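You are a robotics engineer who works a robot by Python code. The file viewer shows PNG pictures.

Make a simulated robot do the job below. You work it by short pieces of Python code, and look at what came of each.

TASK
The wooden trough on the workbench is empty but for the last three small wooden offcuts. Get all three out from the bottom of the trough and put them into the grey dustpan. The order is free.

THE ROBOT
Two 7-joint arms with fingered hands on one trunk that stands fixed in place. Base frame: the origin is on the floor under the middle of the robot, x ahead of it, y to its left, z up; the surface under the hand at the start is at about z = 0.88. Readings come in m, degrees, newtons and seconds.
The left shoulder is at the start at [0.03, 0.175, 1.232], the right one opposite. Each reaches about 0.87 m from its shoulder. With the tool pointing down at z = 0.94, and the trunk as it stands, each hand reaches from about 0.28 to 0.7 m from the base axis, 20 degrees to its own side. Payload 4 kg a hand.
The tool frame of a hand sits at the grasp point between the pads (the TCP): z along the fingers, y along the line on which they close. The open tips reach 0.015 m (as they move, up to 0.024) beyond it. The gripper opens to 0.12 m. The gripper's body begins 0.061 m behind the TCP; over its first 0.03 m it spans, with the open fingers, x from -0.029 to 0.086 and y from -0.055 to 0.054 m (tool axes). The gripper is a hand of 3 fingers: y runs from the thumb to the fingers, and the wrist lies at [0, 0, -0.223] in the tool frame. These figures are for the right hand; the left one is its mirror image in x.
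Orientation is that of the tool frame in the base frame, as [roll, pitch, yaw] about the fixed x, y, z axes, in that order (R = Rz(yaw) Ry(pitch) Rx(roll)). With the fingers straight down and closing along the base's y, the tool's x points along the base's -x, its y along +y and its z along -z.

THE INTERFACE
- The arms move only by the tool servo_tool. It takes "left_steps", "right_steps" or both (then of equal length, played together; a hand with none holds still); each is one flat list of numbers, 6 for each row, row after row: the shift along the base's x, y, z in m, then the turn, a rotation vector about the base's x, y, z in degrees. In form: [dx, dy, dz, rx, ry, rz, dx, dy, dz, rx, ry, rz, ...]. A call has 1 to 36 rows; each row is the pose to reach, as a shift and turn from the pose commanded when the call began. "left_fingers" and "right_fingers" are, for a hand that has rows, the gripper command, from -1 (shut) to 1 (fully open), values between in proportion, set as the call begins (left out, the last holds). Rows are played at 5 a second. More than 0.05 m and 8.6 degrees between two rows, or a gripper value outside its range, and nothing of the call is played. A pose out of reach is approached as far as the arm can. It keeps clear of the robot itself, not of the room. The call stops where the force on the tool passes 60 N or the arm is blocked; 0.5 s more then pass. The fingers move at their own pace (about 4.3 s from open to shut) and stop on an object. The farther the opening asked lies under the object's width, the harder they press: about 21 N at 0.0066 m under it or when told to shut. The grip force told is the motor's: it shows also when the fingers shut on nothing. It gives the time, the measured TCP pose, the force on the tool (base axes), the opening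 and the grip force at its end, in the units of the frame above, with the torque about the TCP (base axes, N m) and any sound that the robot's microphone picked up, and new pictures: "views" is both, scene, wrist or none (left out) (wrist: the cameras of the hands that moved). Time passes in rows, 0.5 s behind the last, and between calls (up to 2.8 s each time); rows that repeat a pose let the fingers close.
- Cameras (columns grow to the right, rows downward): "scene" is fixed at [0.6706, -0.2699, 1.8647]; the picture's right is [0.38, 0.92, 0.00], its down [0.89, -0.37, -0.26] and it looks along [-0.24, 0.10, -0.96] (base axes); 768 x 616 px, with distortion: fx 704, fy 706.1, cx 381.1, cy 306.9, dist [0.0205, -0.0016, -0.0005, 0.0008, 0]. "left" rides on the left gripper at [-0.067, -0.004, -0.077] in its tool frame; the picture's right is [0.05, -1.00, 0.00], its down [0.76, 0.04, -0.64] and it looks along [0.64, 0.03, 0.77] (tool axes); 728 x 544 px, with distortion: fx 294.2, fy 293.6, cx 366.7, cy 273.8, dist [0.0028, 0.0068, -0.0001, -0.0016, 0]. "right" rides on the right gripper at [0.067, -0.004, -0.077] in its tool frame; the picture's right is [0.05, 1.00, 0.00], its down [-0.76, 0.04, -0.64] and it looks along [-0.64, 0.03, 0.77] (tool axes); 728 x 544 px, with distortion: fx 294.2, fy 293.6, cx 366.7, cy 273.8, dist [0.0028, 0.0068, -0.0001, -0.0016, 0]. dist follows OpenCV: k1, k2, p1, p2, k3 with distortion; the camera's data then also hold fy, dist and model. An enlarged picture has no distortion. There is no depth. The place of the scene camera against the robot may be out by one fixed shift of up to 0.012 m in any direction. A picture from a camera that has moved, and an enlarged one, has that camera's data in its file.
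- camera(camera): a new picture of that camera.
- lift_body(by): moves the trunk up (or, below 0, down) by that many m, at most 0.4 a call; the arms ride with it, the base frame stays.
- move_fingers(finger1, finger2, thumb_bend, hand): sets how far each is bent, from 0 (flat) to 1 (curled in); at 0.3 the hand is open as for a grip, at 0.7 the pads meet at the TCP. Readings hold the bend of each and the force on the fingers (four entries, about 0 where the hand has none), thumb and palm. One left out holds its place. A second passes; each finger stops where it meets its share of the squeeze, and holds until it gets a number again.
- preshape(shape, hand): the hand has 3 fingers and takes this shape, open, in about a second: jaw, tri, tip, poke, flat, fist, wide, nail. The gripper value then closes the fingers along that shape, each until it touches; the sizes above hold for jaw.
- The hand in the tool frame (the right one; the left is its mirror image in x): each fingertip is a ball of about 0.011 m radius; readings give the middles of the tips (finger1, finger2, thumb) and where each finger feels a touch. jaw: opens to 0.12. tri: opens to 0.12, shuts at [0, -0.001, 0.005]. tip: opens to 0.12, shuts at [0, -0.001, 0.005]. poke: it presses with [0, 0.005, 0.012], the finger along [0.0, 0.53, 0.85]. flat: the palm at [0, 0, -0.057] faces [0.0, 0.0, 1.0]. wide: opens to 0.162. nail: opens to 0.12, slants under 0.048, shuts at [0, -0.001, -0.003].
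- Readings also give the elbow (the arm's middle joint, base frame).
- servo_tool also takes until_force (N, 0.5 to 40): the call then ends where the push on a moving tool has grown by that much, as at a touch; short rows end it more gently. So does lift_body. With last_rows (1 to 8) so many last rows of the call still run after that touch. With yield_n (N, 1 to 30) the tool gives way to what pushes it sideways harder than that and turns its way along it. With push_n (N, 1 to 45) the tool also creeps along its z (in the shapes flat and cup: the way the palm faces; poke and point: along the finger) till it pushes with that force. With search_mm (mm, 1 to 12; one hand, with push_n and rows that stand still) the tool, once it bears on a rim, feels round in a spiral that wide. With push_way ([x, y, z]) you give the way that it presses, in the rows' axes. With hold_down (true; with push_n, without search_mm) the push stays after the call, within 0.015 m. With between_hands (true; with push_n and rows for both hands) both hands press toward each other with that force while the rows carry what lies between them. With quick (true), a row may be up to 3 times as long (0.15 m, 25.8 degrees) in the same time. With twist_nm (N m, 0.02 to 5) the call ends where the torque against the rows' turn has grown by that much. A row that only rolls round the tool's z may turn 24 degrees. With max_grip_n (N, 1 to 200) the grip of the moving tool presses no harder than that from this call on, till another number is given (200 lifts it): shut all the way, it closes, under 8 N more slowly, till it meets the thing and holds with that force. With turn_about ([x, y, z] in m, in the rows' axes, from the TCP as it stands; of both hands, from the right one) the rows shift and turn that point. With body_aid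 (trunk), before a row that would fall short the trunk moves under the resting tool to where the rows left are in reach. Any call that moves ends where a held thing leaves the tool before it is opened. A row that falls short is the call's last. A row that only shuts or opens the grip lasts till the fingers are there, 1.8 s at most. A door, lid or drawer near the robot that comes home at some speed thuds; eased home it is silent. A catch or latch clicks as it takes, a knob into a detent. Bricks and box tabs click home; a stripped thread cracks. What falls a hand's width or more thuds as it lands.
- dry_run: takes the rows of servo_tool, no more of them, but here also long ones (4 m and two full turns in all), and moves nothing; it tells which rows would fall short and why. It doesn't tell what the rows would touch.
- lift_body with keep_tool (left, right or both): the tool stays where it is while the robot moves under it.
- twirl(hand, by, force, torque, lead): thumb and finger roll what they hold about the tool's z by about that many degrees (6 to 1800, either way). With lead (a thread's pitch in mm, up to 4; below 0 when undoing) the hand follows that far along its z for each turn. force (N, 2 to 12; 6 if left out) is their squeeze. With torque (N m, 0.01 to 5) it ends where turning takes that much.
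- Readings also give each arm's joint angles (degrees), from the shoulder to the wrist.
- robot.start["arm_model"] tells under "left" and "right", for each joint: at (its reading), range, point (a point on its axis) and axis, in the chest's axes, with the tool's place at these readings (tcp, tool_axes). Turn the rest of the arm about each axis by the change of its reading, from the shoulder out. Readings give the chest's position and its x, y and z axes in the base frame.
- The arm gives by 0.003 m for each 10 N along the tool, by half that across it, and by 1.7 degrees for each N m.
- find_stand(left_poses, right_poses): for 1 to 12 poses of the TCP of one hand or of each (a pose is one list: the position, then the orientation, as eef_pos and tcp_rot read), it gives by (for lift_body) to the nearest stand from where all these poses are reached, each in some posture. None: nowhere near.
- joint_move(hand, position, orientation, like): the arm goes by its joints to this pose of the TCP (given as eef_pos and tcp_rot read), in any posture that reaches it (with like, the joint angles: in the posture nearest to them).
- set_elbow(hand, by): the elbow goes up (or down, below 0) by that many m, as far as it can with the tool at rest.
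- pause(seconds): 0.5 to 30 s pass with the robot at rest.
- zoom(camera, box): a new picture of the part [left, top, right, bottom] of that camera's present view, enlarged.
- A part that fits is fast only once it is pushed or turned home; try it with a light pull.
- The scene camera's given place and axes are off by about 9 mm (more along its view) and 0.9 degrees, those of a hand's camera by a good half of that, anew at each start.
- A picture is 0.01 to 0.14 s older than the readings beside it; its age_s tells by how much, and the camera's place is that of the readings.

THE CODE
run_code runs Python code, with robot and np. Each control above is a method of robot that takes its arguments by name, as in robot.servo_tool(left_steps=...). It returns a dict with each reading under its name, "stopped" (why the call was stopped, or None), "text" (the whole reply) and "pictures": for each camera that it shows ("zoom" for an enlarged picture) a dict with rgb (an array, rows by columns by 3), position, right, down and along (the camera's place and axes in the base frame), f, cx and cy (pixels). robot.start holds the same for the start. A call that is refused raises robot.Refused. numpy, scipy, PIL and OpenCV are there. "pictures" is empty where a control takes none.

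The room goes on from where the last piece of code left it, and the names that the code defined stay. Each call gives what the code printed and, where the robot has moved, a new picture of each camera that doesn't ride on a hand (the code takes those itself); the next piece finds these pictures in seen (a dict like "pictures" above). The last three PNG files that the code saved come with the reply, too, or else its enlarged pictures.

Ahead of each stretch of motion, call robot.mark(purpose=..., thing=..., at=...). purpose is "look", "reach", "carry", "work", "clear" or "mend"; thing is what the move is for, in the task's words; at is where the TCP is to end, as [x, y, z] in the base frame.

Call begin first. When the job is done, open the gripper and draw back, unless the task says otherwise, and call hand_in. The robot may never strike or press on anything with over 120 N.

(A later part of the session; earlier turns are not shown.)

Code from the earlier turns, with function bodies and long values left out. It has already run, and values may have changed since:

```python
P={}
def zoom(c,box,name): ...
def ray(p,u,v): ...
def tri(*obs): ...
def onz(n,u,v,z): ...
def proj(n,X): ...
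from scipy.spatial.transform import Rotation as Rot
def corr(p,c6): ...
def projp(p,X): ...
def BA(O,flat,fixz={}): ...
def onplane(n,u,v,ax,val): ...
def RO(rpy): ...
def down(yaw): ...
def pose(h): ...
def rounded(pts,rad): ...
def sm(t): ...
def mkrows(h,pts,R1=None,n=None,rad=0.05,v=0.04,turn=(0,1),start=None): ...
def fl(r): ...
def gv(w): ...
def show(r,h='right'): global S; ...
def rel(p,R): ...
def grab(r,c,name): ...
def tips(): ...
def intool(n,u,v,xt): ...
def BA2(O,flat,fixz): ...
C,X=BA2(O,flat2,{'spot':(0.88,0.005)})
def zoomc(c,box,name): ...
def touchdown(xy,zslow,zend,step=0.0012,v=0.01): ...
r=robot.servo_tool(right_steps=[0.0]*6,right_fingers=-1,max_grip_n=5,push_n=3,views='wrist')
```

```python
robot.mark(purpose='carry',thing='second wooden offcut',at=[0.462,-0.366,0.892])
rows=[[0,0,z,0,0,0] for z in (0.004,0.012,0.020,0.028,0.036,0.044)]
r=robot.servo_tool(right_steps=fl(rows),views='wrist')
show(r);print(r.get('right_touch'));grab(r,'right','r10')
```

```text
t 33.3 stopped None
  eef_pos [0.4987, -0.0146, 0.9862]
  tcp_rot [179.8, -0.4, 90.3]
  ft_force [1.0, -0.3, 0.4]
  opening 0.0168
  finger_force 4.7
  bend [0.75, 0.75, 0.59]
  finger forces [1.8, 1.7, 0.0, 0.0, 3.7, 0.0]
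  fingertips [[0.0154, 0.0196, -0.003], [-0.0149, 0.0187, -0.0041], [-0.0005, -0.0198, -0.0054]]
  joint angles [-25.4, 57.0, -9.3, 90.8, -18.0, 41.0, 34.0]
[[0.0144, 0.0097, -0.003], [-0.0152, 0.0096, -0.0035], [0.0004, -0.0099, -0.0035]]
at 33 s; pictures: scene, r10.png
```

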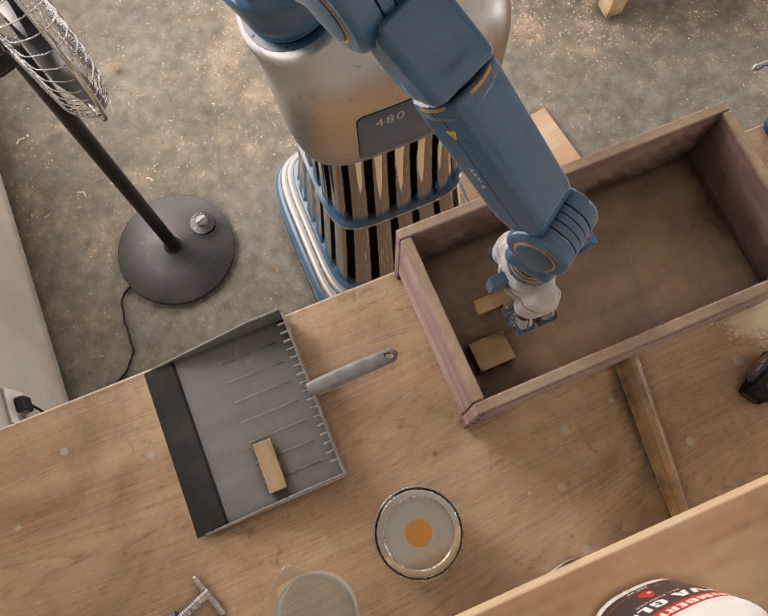

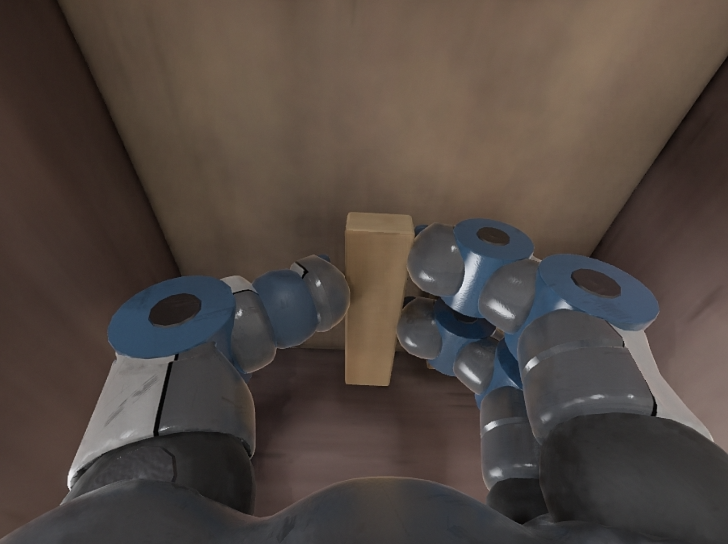

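```python
p,_=pose('right')
rr=mkrows('right',[(p[0],p[1],1.115),(0.4595,-0.368,1.10),(0.4595,-0.368,0.899)],None,rad=[0.06,0.12],v=0.042)
print(len(rr))
r=robot.servo_tool(right_steps=fl(rr),views='wrist')
show(r);print(r.get('right_touch'));grab(r,'right','r11')
```

```text
23
t 38.8 stopped None
  eef_pos [0.4595, -0.3683, 0.9]
  tcp_rot [-180.0, -0.2, 89.8]
  ft_force [-0.1, 0.6, -0.7]
  opening 0.0168
  finger_force 4.9
  bend [0.75, 0.75, 0.59]
  finger forces [1.8, 1.7, 0.0, 0.0, 3.6, 0.0]
  fingertips [[0.0154, 0.0196, -0.003], [-0.0149, 0.0187, -0.0041], [-0.0005, -0.0198, -0.0054]]
  joint angles [13.5, 49.4, -15.6, 98.1, -17.1, 26.1, -7.9]
[[0.0147, 0.0102, -0.0024], [-0.0153, 0.0105, -0.0027], [0.0002, -0.0092, -0.0027]]
at 39 s; pictures: scene, r11.png
```

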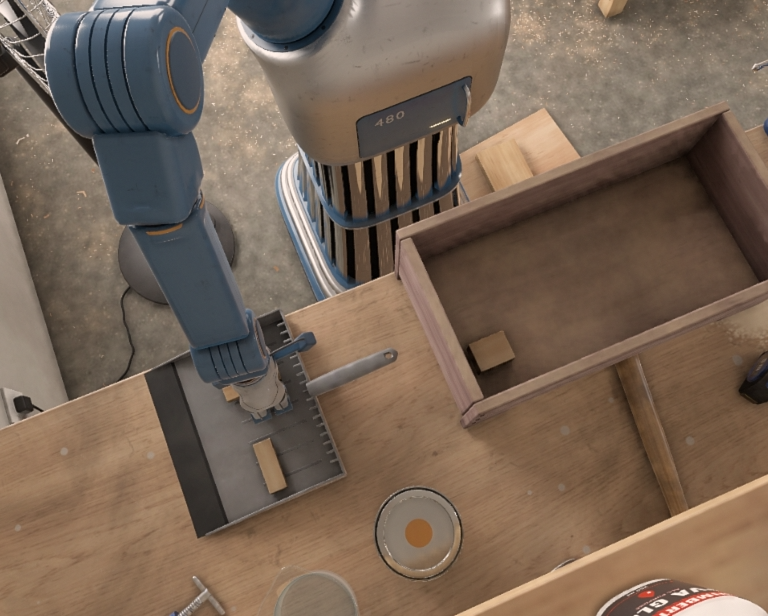

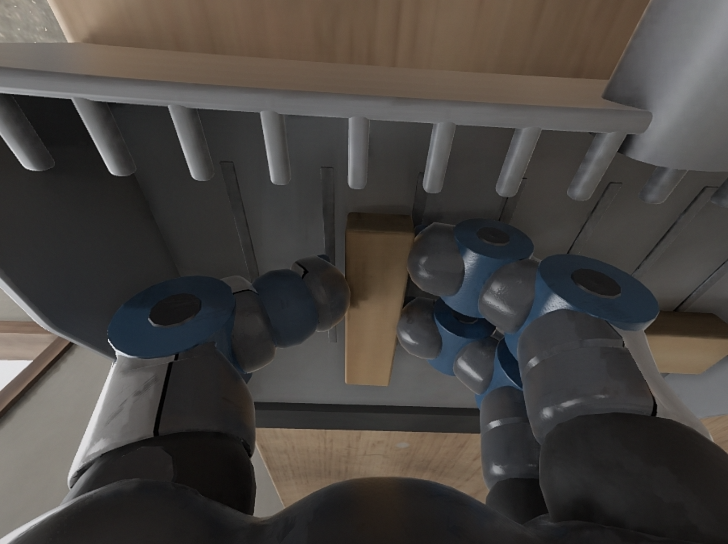

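```python
rows=[[0,0,-0.002-0.0012*(i+1),0,0,0] for i in range(11)]
r=robot.servo_tool(right_steps=fl(rows),until_force=2)
show(r);print(r.get('right_touch'))
assert r['stopped'] and r['right_eef_pos'][2]<0.896
robot.mark(purpose='clear',thing='second wooden offcut',at=[0.46,-0.368,0.99])
r=robot.servo_tool(right_steps=[0.0]*6,right_fingers=gv(0.028))
show(r)
assert r['right_opening']>0.024 and r['right_finger_force']<1.5
p,_=pose('right')
r=robot.servo_tool(right_steps=fl(mkrows('right',[(p[0],p[1],0.99)],None,v=0.035)),views='wrist')
show(r);grab(r,'right','r12')
P['zs1']=corr(P['zs1'],C['s'])
for uv in [(492,450),(523,424),(457,385),(485,350)]: print('fin',onplane('zs1',*uv,1,0.0232-0.007)-[0.5506,0.0232,1.0077])
```

```text
t 40.6 stopped stopped in row 6 (right hand): the force on the tool changed by as much as was asked; the commanded pose now lies on the row's line, as far along as the tool got
  eef_pos [0.4598, -0.3693, 0.8903]
  tcp_rot [179.9, -0.2, 89.8]
  ft_force [-0.6, 0.5, 0.5]
  opening 0.017
  finger_force 4.3
  bend [0.75, 0.74, 0.59]
  finger forces [2.5, 2.0, 0.0, 0.1, 4.3, 0.0]
  fingertips [[0.0154, 0.0196, -0.003], [-0.0151, 0.02, -0.0026], [0.0002, -0.0187, -0.0062]]
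  joint angles [14.0, 50.5, -15.6, 97.5, -17.1, 25.5, -8.0]
[[0.0155, 0.0098, -0.0022], [-0.0149, 0.0114, -0.0024], [-0.0005, -0.0096, -0.0042]]
t 41.8 stopped None
  eef_pos [0.4607, -0.369, 0.892]
  tcp_rot [179.9, -0.2, 89.8]
  ft_force [0.0, 0.4, 0.1]
  opening 0.0273
  finger_force 0.0
  bend [0.66, 0.66, 0.55]
  finger forces [0.1, 0.0, 0.0, 0.0, 0.0, 0.0]
  fingertips [[0.0146, 0.0239, -0.0029], [-0.0152, 0.0247, -0.0026], [-0.0001, -0.0241, -0.0052]]
  joint angles [13.9, 50.5, -15.5, 97.3, -17.1, 25.7, -8.0]
t 43.1 stopped None
  eef_pos [0.4593, -0.3669, 0.9912]
  tcp_rot [179.9, -0.1, 89.9]
  ft_force [0.4, 0.6, -0.2]
  opening 0.0275
  finger_force 0.0
  bend [0.66, 0.66, 0.55]
  finger forces [0.0, 0.1, 0.1, 0.0, 0.0, 0.1]
  fingertips [[0.0145, 0.0251, -0.0031], [-0.0152, 0.0247, -0.0026], [-0.0001, -0.0241, -0.0052]]
  joint angles [9.7, 37.2, -15.3, 101.5, -17.8, 35.7, -7.4]
fin [ 0.0494 -0.007   0.0791]
fin [ 0.0491 -0.007   0.1051]
fin [ 0.0315 -0.007   0.0779]
fin [ 0.0297 -0.007   0.105 ]
at 43 s; pictures: scene, r12.png
```

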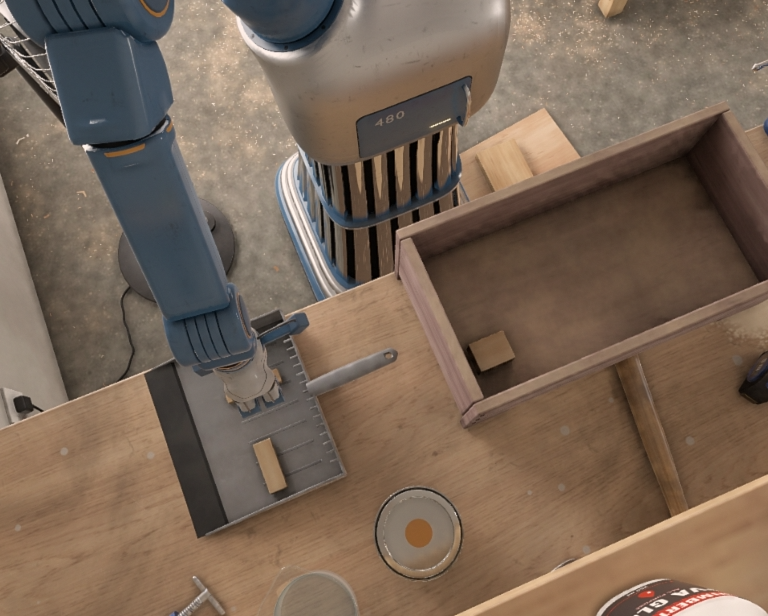

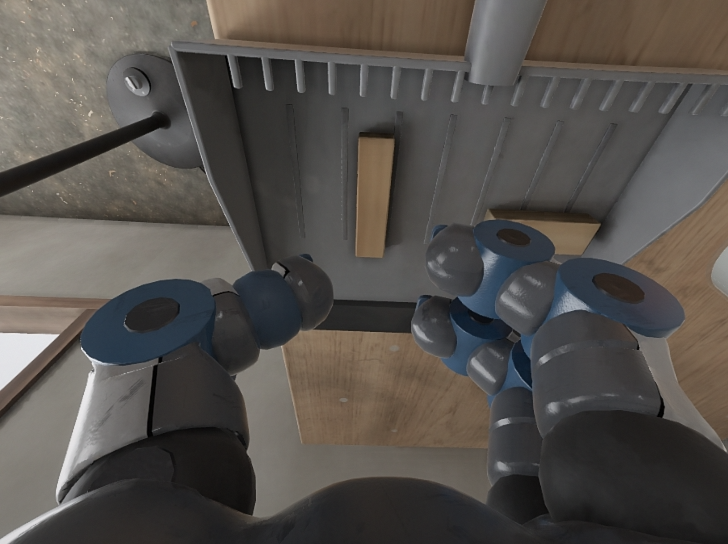

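```python
robot.mark(purpose='reach',thing='third wooden offcut',at=[0.552,-0.069,0.963])
show(robot.preshape(shape='jaw',hand='right'))
RC=Rot.from_rotvec([-7,-3,0],degrees=True)*down(90)
rr=mkrows('right',[(0.475,-0.32,1.125),(0.550,-0.067,1.125),(0.550,-0.067,1.04)],RC,rad=[0.12,0.05],v=0.042,turn=(0.1,0.8))
print(len(rr));print((rr[:,:3]+pose('right')[0]).round(3))
d=robot.dry_run(right_steps=fl(rr))['text'];print(d)
assert d.startswith('every')
r=robot.servo_tool(right_steps=fl(rr),right_fingers=gv(0.056),max_grip_n=10,views='wrist')
show(r);grab(r,'right','r13')
```

```text
t 44.0 stopped None
  eef_pos [0.4602, -0.3687, 0.9903]
  tcp_rot [179.9, -0.1, 89.8]
  ft_force [0.3, -0.3, 0.3]
  opening 0.1191
  finger_force 0.1
  bend [0.31, 0.32, 0.3]
  finger forces [0.0, 0.0, 0.0, 0.0, 0.0, 0.0]
  fingertips [[0.0148, 0.0684, 0.0061], [-0.0147, 0.0678, 0.0066], [0.0, -0.0695, 0.0045]]
  joint angles [9.8, 37.3, -15.3, 101.3, -17.7, 35.8, -7.5]
16
[[ 0.461 -0.367  0.995]
 [ 0.462 -0.362  1.008]
 [ 0.465 -0.354  1.029]
 [ 0.469 -0.341  1.054]
 [ 0.475 -0.321  1.08 ]
 [ 0.483 -0.292  1.103]
 [ 0.494 -0.257  1.118]
 [ 0.505 -0.217  1.125]
 [ 0.517 -0.178  1.125]
 [ 0.529 -0.139  1.125]
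 [ 0.539 -0.103  1.124]
 [ 0.548 -0.075  1.108]
 [ 0.55  -0.067  1.081]
 [ 0.55  -0.067  1.059]
 [ 0.55  -0.067  1.045]
 [ 0.55  -0.067  1.04 ]]
every row is in reach
right fingertips at the last pose, as now bent (base frame): [[0.619, -0.052, 1.036], [0.619, -0.082, 1.039], [0.482, -0.068, 1.031]]
t 47.6 stopped None
  eef_pos [0.5506, -0.0662, 1.0399]
  tcp_rot [177.0, 6.7, 90.1]
  ft_force [-0.7, 0.4, 0.0]
  opening 0.0552
  finger_force 0.0
  bend [0.51, 0.52, 0.52]
  finger forces [0.0, 0.0, 0.0, 0.1, 0.0, 0.1]
  fingertips [[0.0147, 0.0393, 0.0052], [-0.0155, 0.0383, 0.0049], [-0.0001, -0.0398, 0.004]]
  joint angles [-25.2, 55.0, -12.9, 81.4, -21.7, 51.9, 31.2]
at 48 s; pictures: scene, r13.png
```

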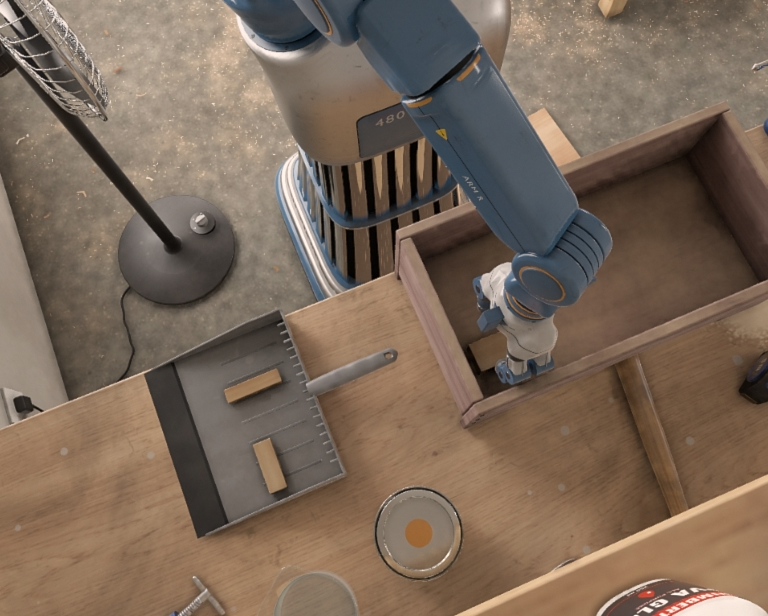

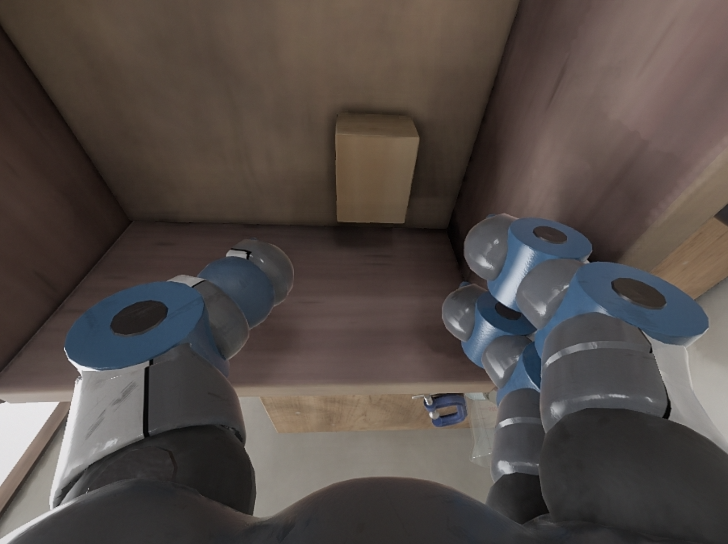

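```python
print('C',[onz('r13',*uv,0.9638) for uv in [(335,133),(419,137),(404,223),(337,221)]])
print('far wall foot',onz('r13',521,0,0.9346),onz('r13',448,229,0.9346),'near corner',onz('r13',132,220,0.9346))
print('far rim inner',onz('r13',727,158,1.047),onz('r13',620,262,1.047),'right rim',onz('r13',350,385,1.047))
p,R=pose('right')
for xt in (0.027,0.029):
    print([(p+R.apply(intool('r13',u,v,xt))).round(4) for u,v in [(638,292),(709,322),(700,302),(680,288),(650,273),(620,264)]])
print(tips())
zoomc('scene',[450,290,590,402],'zs3')
zoomc('right',[430,130,728,360],'zr4')
```

```text
C [array([ 0.5327, -0.045 ,  0.9638]), array([ 0.5717, -0.045 ,  0.9638]), array([ 0.5722, -0.0943,  0.9638]), array([ 0.5329, -0.0941,  0.9638])]
far wall foot [0.6118 0.0019 0.9346] [ 0.6124 -0.1201  0.9346] near corner [ 0.3953 -0.1192  0.9346]
far rim inner [ 0.6168 -0.0151  1.047 ] [ 0.6157 -0.045   1.047 ] right rim [ 0.5409 -0.1259  1.047 ]
[array([ 0.6002, -0.0359,  1.066 ]), array([ 0.6077, -0.0349,  1.0741]), array([ 0.6112, -0.0355,  1.0688]), array([ 0.6109, -0.036 ,  1.0646]), array([ 0.6083, -0.0366,  1.0595]), array([ 0.6036, -0.037 ,  1.0562])]
[array([ 0.5972, -0.0336,  1.0679]), array([ 0.6042, -0.0327,  1.0756]), array([ 0.6075, -0.0333,  1.0706]), array([ 0.6072, -0.0338,  1.0665]), array([ 0.6049, -0.0343,  1.0617]), array([ 0.6003, -0.0347,  1.0586])]
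[[ 0.59009338 -0.05189733  1.03507029]
 [ 0.58913135 -0.08186396  1.03883931]
 [ 0.51106536 -0.06707738  1.03387568]]
zs3 (614, 768, 3) 3873.8 -378.8 92.6
zr4 (543, 728, 3) 693.4 -130.9 339.2
at 48 s; pictures: zs3.png, zr4.png
```

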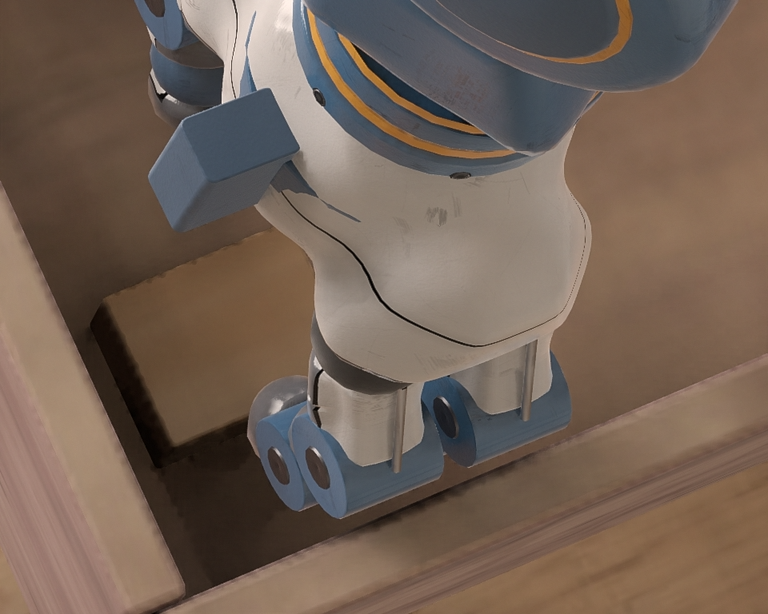

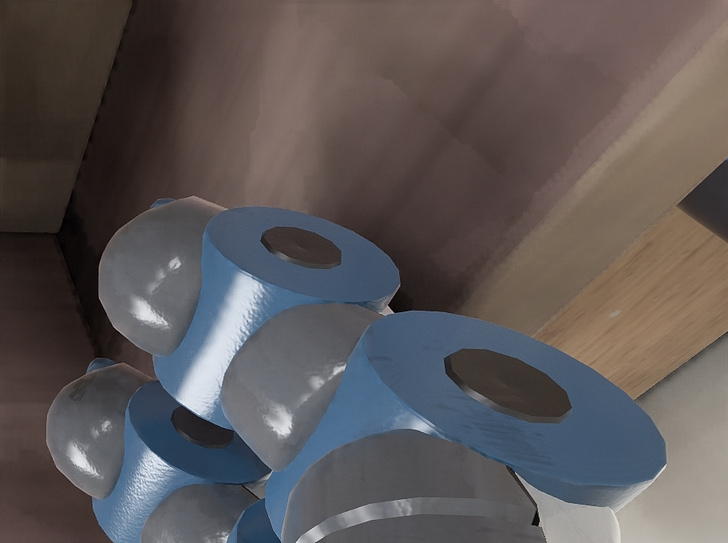

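```python
p,R=pose('right')
dz=0.9578-p[2]
zs_=np.array([0.002,0.006,0.012,0.022,0.034,0.046,0.058,0.068,0.075,0.078,0.080,-dz])
a=np.clip(np.array([0.4,0.8,1]+[1]*9),0,1)
rows=np.c_[-0.0035*a,-0.002*a,-zs_,0*a,-3*a,0*a]
r=robot.servo_tool(right_steps=fl(rows),until_force=2.5,views='wrist')
show(r);print(r.get('right_touch'));grab(r,'right','r14');print(tips())
zoomc('scene',[440,290,580,402],'zs4')
```

```text
t 52.4 stopped None
  eef_pos [0.5477, -0.0681, 0.958]
  tcp_rot [173.8, 6.8, 89.5]
  ft_force [0.3, 0.1, -0.6]
  opening 0.0552
  finger_force 0.0
  bend [0.51, 0.52, 0.52]
  finger forces [0.0, 0.0, 0.0, 0.0, 0.1, 0.1]
  fingertips [[0.0147, 0.0393, 0.0052], [-0.0155, 0.0383, 0.0049], [-0.0001, -0.0398, 0.004]]
  joint angles [-24.8, 62.1, -15.9, 85.6, -24.1, 37.7, 35.5]
None
[[ 0.58745664 -0.05395935  0.95534076]
 [ 0.58616864 -0.08391429  0.95910547]
 [ 0.50855686 -0.06883753  0.94979507]]
zs4 (614, 768, 3) 3873.8 -324.2 92.6
at 52 s; pictures: scene, r14.png, zs4.png
```

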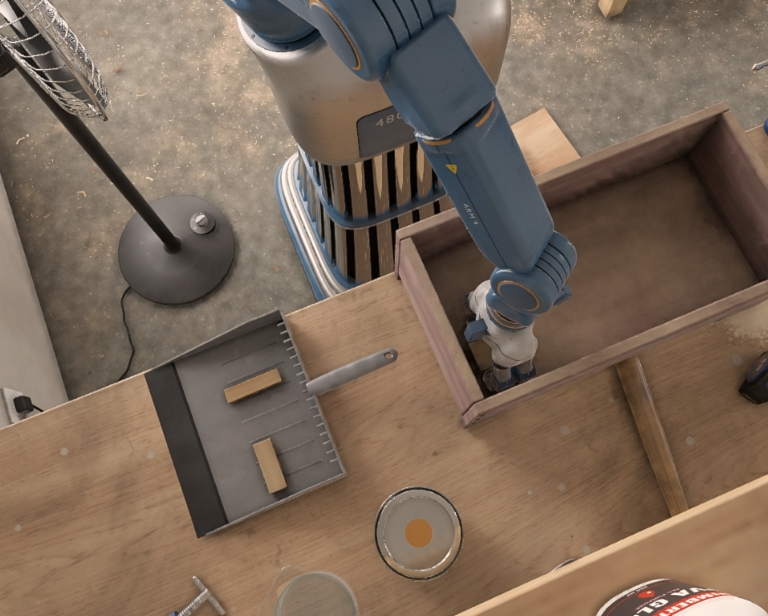

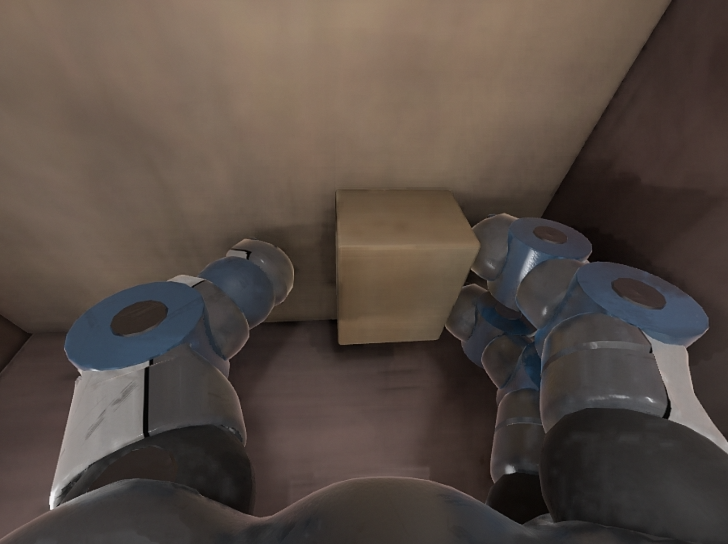

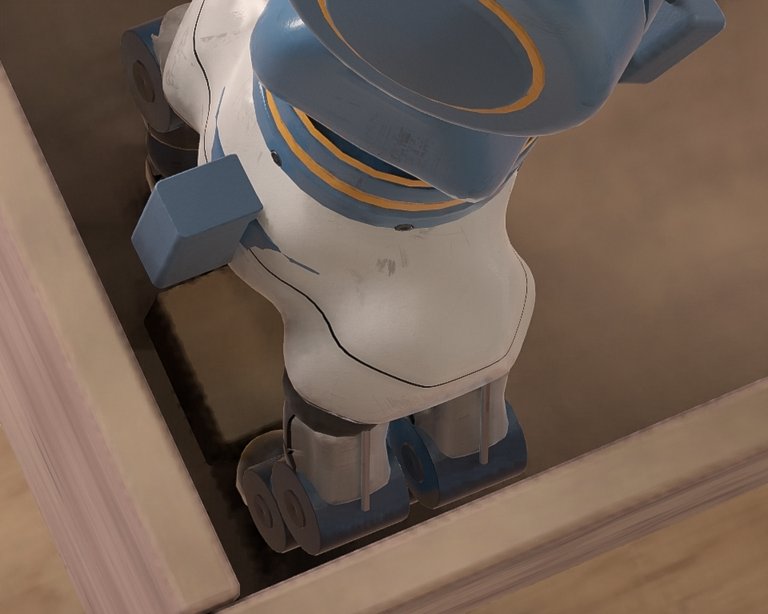

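```python
r=robot.servo_tool(right_steps=[0.0]*6,right_fingers=-1,max_grip_n=7,views='wrist')
show(r);print(r.get('right_touch'));grab(r,'right','r15');print(tips())
zoomc('scene',[190,340,350,510],'zs5')
```

```text
t 53.9 stopped None
  eef_pos [0.5476, -0.0681, 0.9577]
  tcp_rot [173.8, 6.8, 89.5]
  ft_force [-0.1, 0.2, 0.6]
  opening 0.0361
  finger_force 6.8
  bend [0.57, 0.57, 0.59]
  finger forces [3.1, 3.2, 0.1, 0.0, 6.4, 0.0]
  fingertips [[0.0149, 0.0294, 0.0051], [-0.0154, 0.0301, 0.0044], [0.0, -0.0282, 0.0029]]
  joint angles [-24.8, 62.1, -15.9, 85.6, -24.1, 37.7, 35.5]
[[0.0156, 0.0222, 0.0038], [-0.0155, 0.0207, 0.0041], [-0.0002, -0.0184, 0.0035]]
[[ 0.57750485 -0.05378961  0.95405412]
 [ 0.57786338 -0.08378939  0.95840784]
 [ 0.51987307 -0.06856003  0.95181309]]
zs5 (614, 768, 3) 2556.1 786.9 -119.9
at 54 s; pictures: scene, r15.png, zs5.png
```

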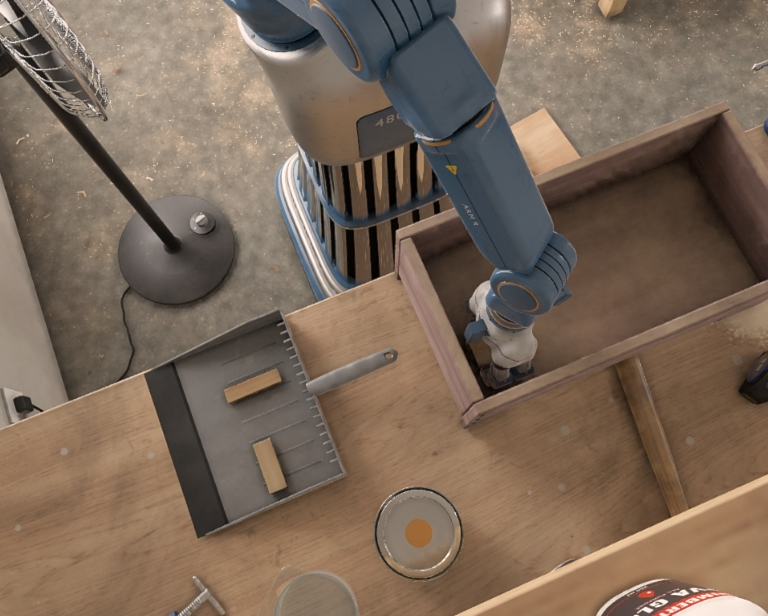

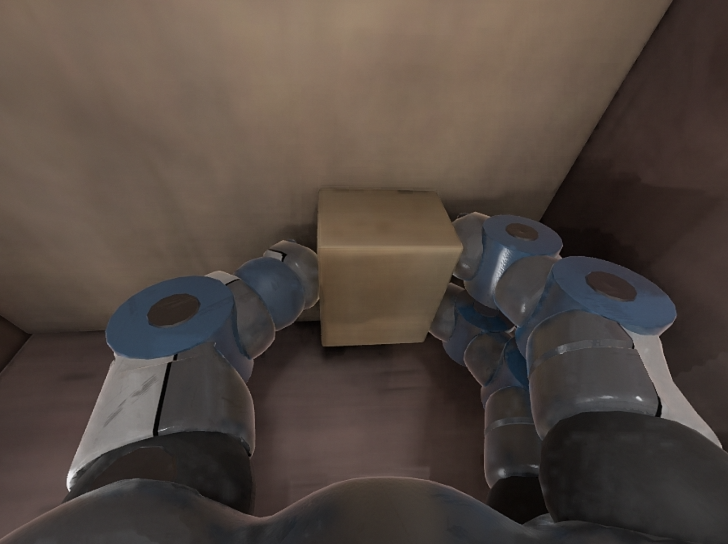

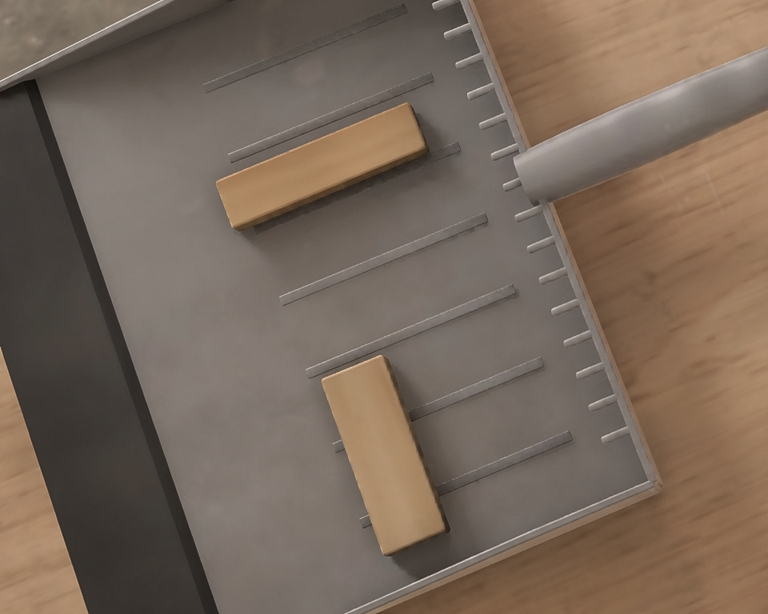

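```python
print('A',[onz('zs5',*uv,0.8935) for uv in [(216,181),(410,102),(428,148),(234,229)]])
print('B',[onz('zs5',*uv,0.898) for uv in [(321,379),(383,354)]])
robot.mark(purpose='carry',thing='third wooden offcut',at=[0.504,-0.394,0.907])
p,R=pose('right')
RP=Rot.from_rotvec([0,0,90],degrees=True)*R
rr=mkrows('right',[(0.538,-0.062,1.135),(0.5035,-0.394,1.12),(0.5035,-0.394,0.928)],RP,rad=[0.045,0.11],v=0.045,turn=(0.27,0.92))
print(len(rr));print(np.c_[rr[:,:3]+p,rr[:,5]].round(3)[5:16])
d=robot.dry_run(right_steps=fl(rr))['text'];print(d)
assert d.startswith('every')
r=robot.servo_tool(right_steps=fl(rr),views='wrist')
show(r);print(r.get('right_touch'));grab(r,'right','r16')
```

```text
A [array([ 0.4529, -0.425 ,  0.8935]), array([ 0.4528, -0.345 ,  0.8935]), array([ 0.4724, -0.3448,  0.8935]), array([ 0.4731, -0.4247,  0.8935])]
B [array([ 0.5401, -0.4124,  0.898 ]), array([ 0.5403, -0.3876,  0.898 ])]
25
[[ 0.543 -0.065  1.051  0.   ]
 [ 0.541 -0.064  1.081  0.063]
 [ 0.539 -0.067  1.113  1.516]
 [ 0.535 -0.093  1.132  4.699]
 [ 0.531 -0.13   1.132  9.36 ]
 [ 0.527 -0.167  1.13  15.248]
 [ 0.523 -0.205  1.129 22.112]
 [ 0.519 -0.244  1.127 29.7  ]
 [ 0.515 -0.282  1.125 37.759]
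 [ 0.511 -0.319  1.12  46.038]
 [ 0.508 -0.352  1.106 54.286]]
every row is in reach
right fingertips at the last pose, as now bent (base frame): [[0.489, -0.364, 0.925], [0.518, -0.364, 0.928], [0.504, -0.423, 0.922]]
t 59.9 stopped None
  eef_pos [0.5026, -0.3943, 0.927]
  tcp_rot [173.8, 7.2, 179.5]
  ft_force [-0.1, -0.9, 0.5]
  opening 0.0352
  finger_force 6.7
  bend [0.57, 0.57, 0.59]
  finger forces [3.2, 3.3, 0.0, 0.0, 6.6, 0.0]
  fingertips [[0.0149, 0.0294, 0.0051], [-0.0154, 0.0301, 0.0044], [0.0, -0.0282, 0.0029]]
  joint angles [31.8, 47.0, 5.5, 90.2, -26.3, 31.8, -98.8]
[[0.0159, 0.0207, 0.0036], [-0.0151, 0.0215, 0.0044], [0.001, -0.0184, 0.0053]]
at 60 s; pictures: scene, r16.png
```

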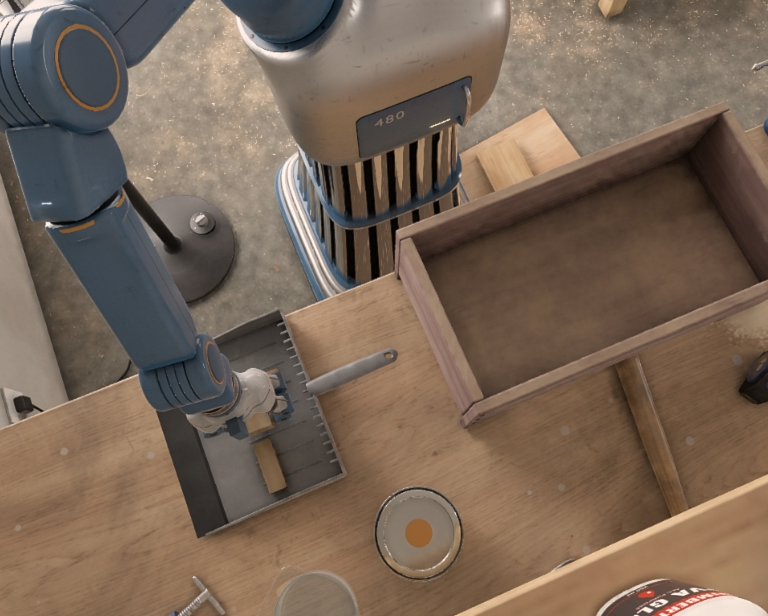

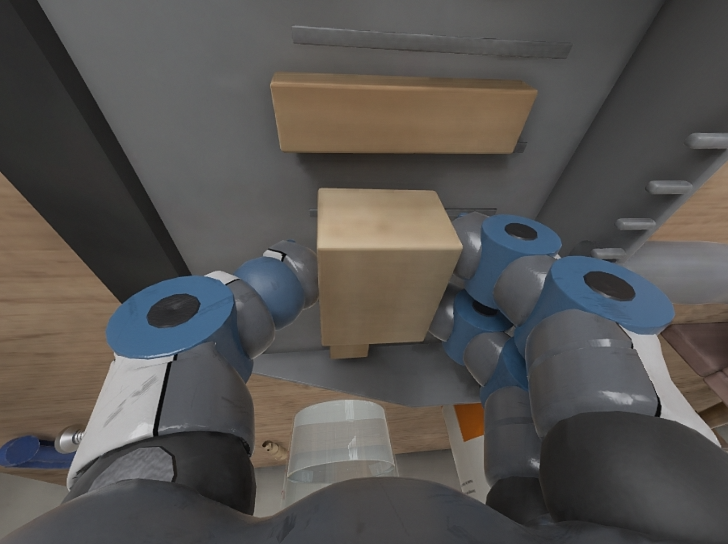

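```python
print('A edge',onz('r16',281,151,0.8935),'C bottom edge',onz('r16',319,188,0.904),'C far top',onz('r16',322,346,0.933))
r=robot.servo_tool(right_steps=fl(touchdown((0.5036,-0.3943),0.911,0.901,v=0.008)),until_force=2.5,views='wrist')
show(r);print(r.get('right_touch'));grab(r,'right','r17')
```

```text
A edge [ 0.4722 -0.4247  0.8935] C bottom edge [ 0.4794 -0.4127  0.904 ] C far top [ 0.5297 -0.4139  0.933 ]
t 62.6 stopped stopped in row 10 (right hand): the force on the tool changed by as much as was asked; the commanded pose now lies on the row's line, as far along as the tool got
  eef_pos [0.504, -0.3944, 0.9061]
  tcp_rot [173.8, 7.2, 179.5]
  ft_force [0.2, 0.2, 0.5]
  opening 0.0352
  finger_force 7.0
  bend [0.57, 0.57, 0.59]
  finger forces [3.3, 3.4, 0.1, 0.0, 6.9, 0.0]
  fingertips [[0.0149, 0.0294, 0.0051], [-0.0154, 0.0301, 0.0044], [0.0, -0.0282, 0.0029]]
  joint angles [32.2, 49.9, 5.0, 88.8, -26.7, 30.3, -98.9]
[[0.0149, 0.0214, 0.0036], [-0.0151, 0.0212, 0.0038], [-0.0002, -0.0192, 0.0054]]
at 63 s; pictures: scene, r17.png
```

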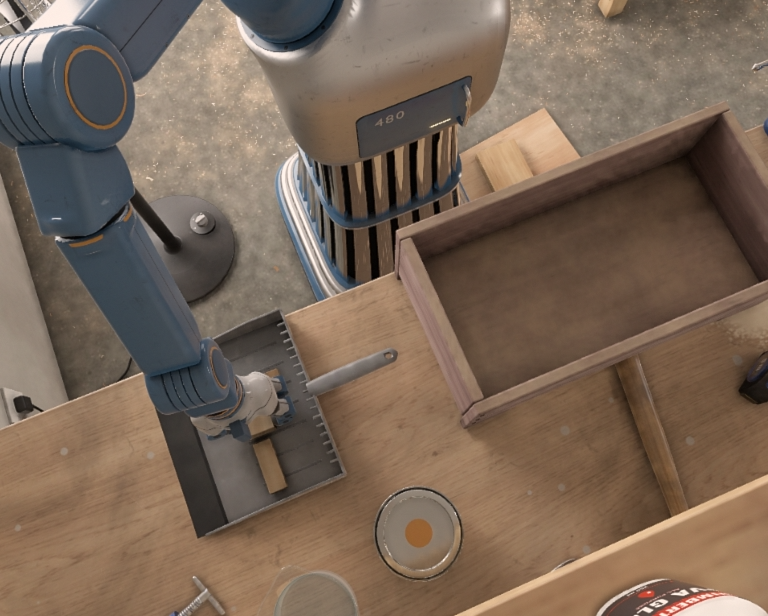

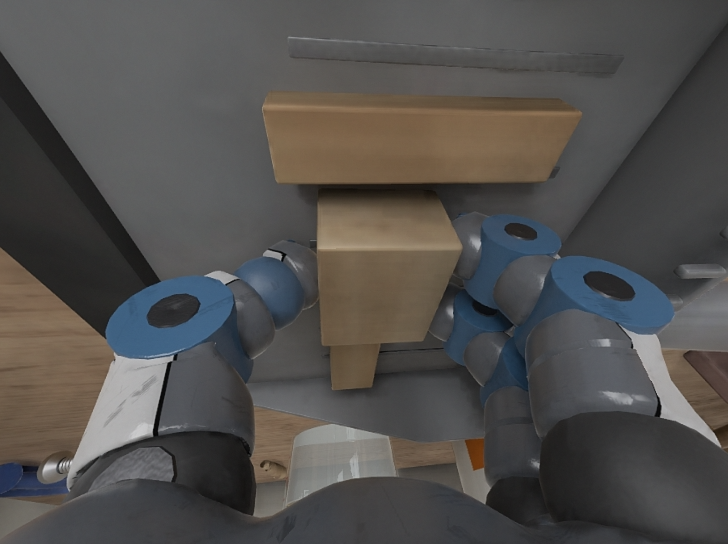

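```python
robot.mark(purpose='clear',thing='third wooden offcut',at=[0.44,-0.30,1.16])
r=robot.servo_tool(right_steps=[0.0]*6,right_fingers=gv(0.05))
show(r)
assert r['right_opening']>0.044 and r['right_finger_force']<1.5
p,R=pose('right')
rr=mkrows('right',[(p[0],p[1],1.05),(0.44,-0.30,1.16)],down(180),rad=0.07,v=0.04,turn=(0.25,1))
r=robot.servo_tool(right_steps=fl(rr),right_fingers=1,views='wrist')
show(r);grab(r,'right','r18')
zoomc('scene',[130,290,430,550],'zpan2')
zoomc('scene',[380,90,768,440],'ztr2')
```

```text
t 64.1 stopped None
  eef_pos [0.505, -0.3938, 0.9063]
  tcp_rot [173.8, 7.2, 179.5]
  ft_force [-0.4, -0.6, -0.1]
  opening 0.0491
  finger_force 0.0
  bend [0.53, 0.53, 0.53]
  finger forces [0.0, 0.0, 0.0, 0.0, 0.0, 0.1]
  fingertips [[0.0153, 0.0359, 0.0048], [-0.0157, 0.0362, 0.0047], [-0.0004, -0.0371, 0.0031]]
  joint angles [32.1, 49.8, 5.0, 88.9, -26.7, 30.2, -98.8]
t 67.4 stopped None
  eef_pos [0.439, -0.2997, 1.162]
  tcp_rot [-179.9, -0.3, -179.8]
  ft_force [0.4, 0.1, 0.3]
  opening 0.119
  finger_force 0.1
  bend [0.3, 0.3, 0.31]
  finger forces [0.0, 0.1, 0.1, 0.1, 0.1, 0.1]
  fingertips [[0.0158, 0.0702, 0.0041], [-0.0154, 0.0712, 0.0038], [0.0001, -0.0721, 0.0027]]
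  joint angles [14.6, 17.0, 10.6, 104.7, -28.2, 60.3, -80.2]
zpan2 (614, 768, 3) 1671.8 623.6 39.8
ztr2 (614, 768, 3) 1241.3 89.8 380.4
at 67 s; pictures: scene, r18.png, zpan2.png, ztr2.png
```

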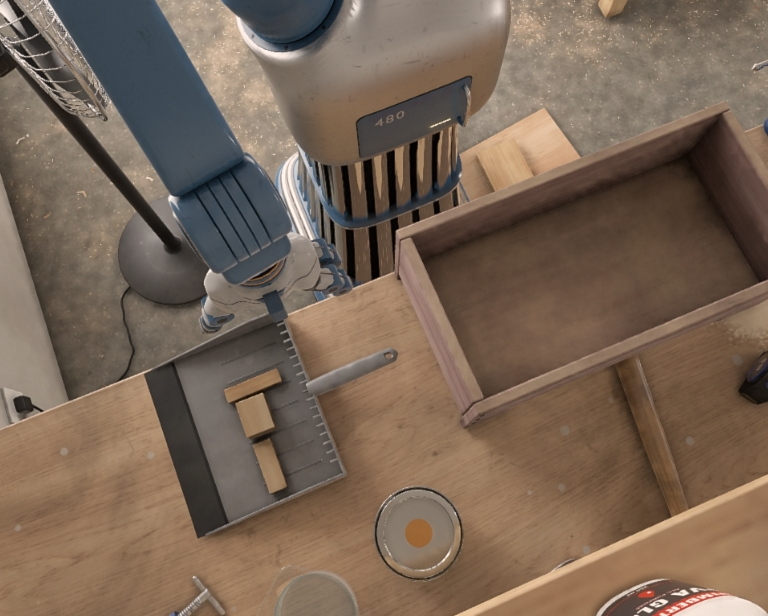

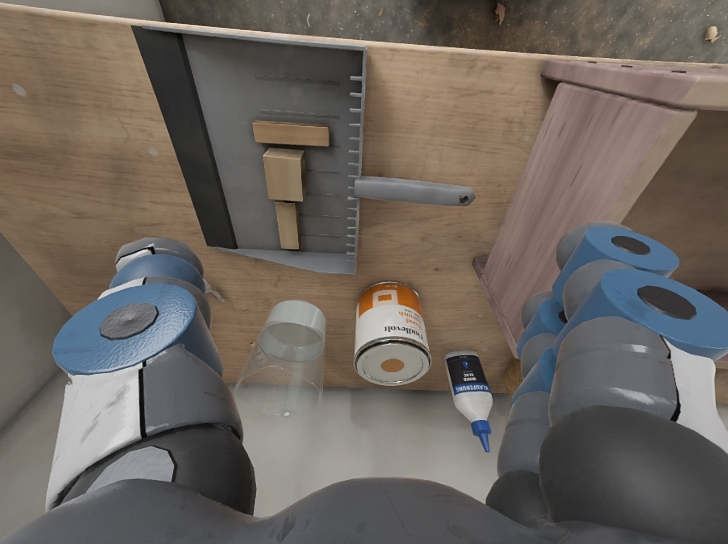

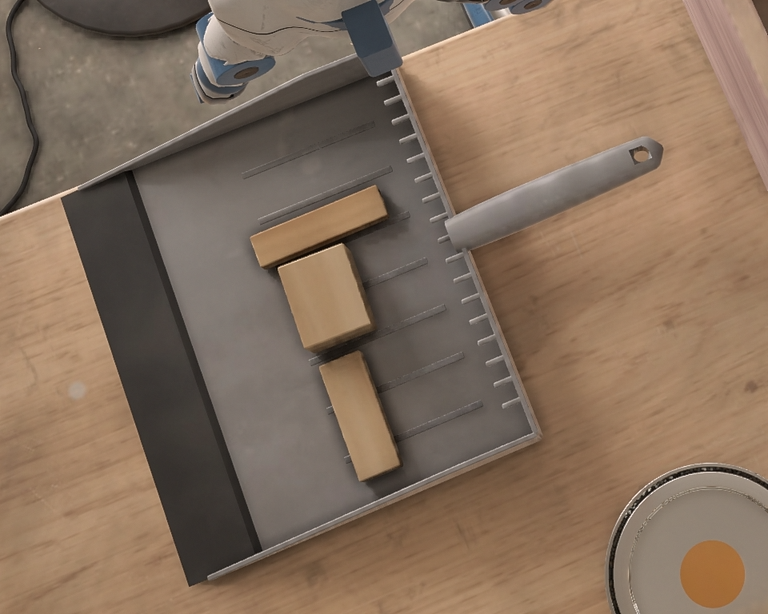

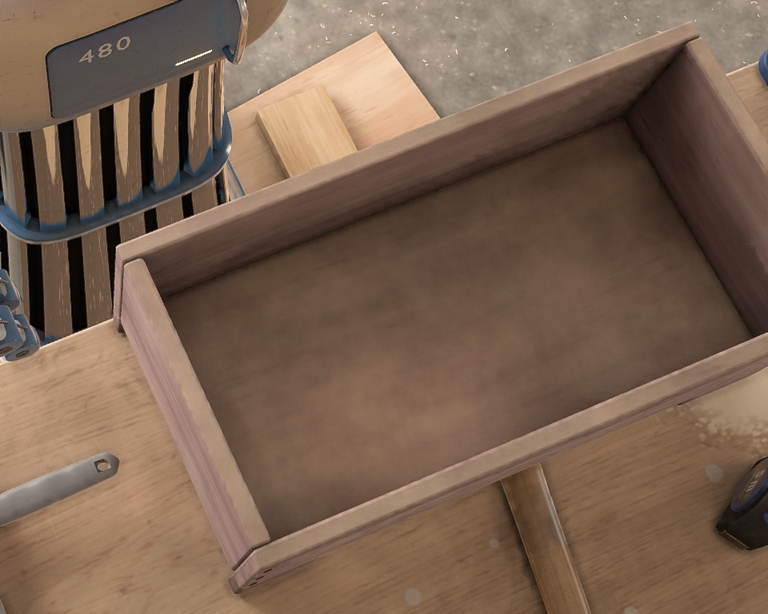

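Request:
hand_in()

```text
Handed in.
```

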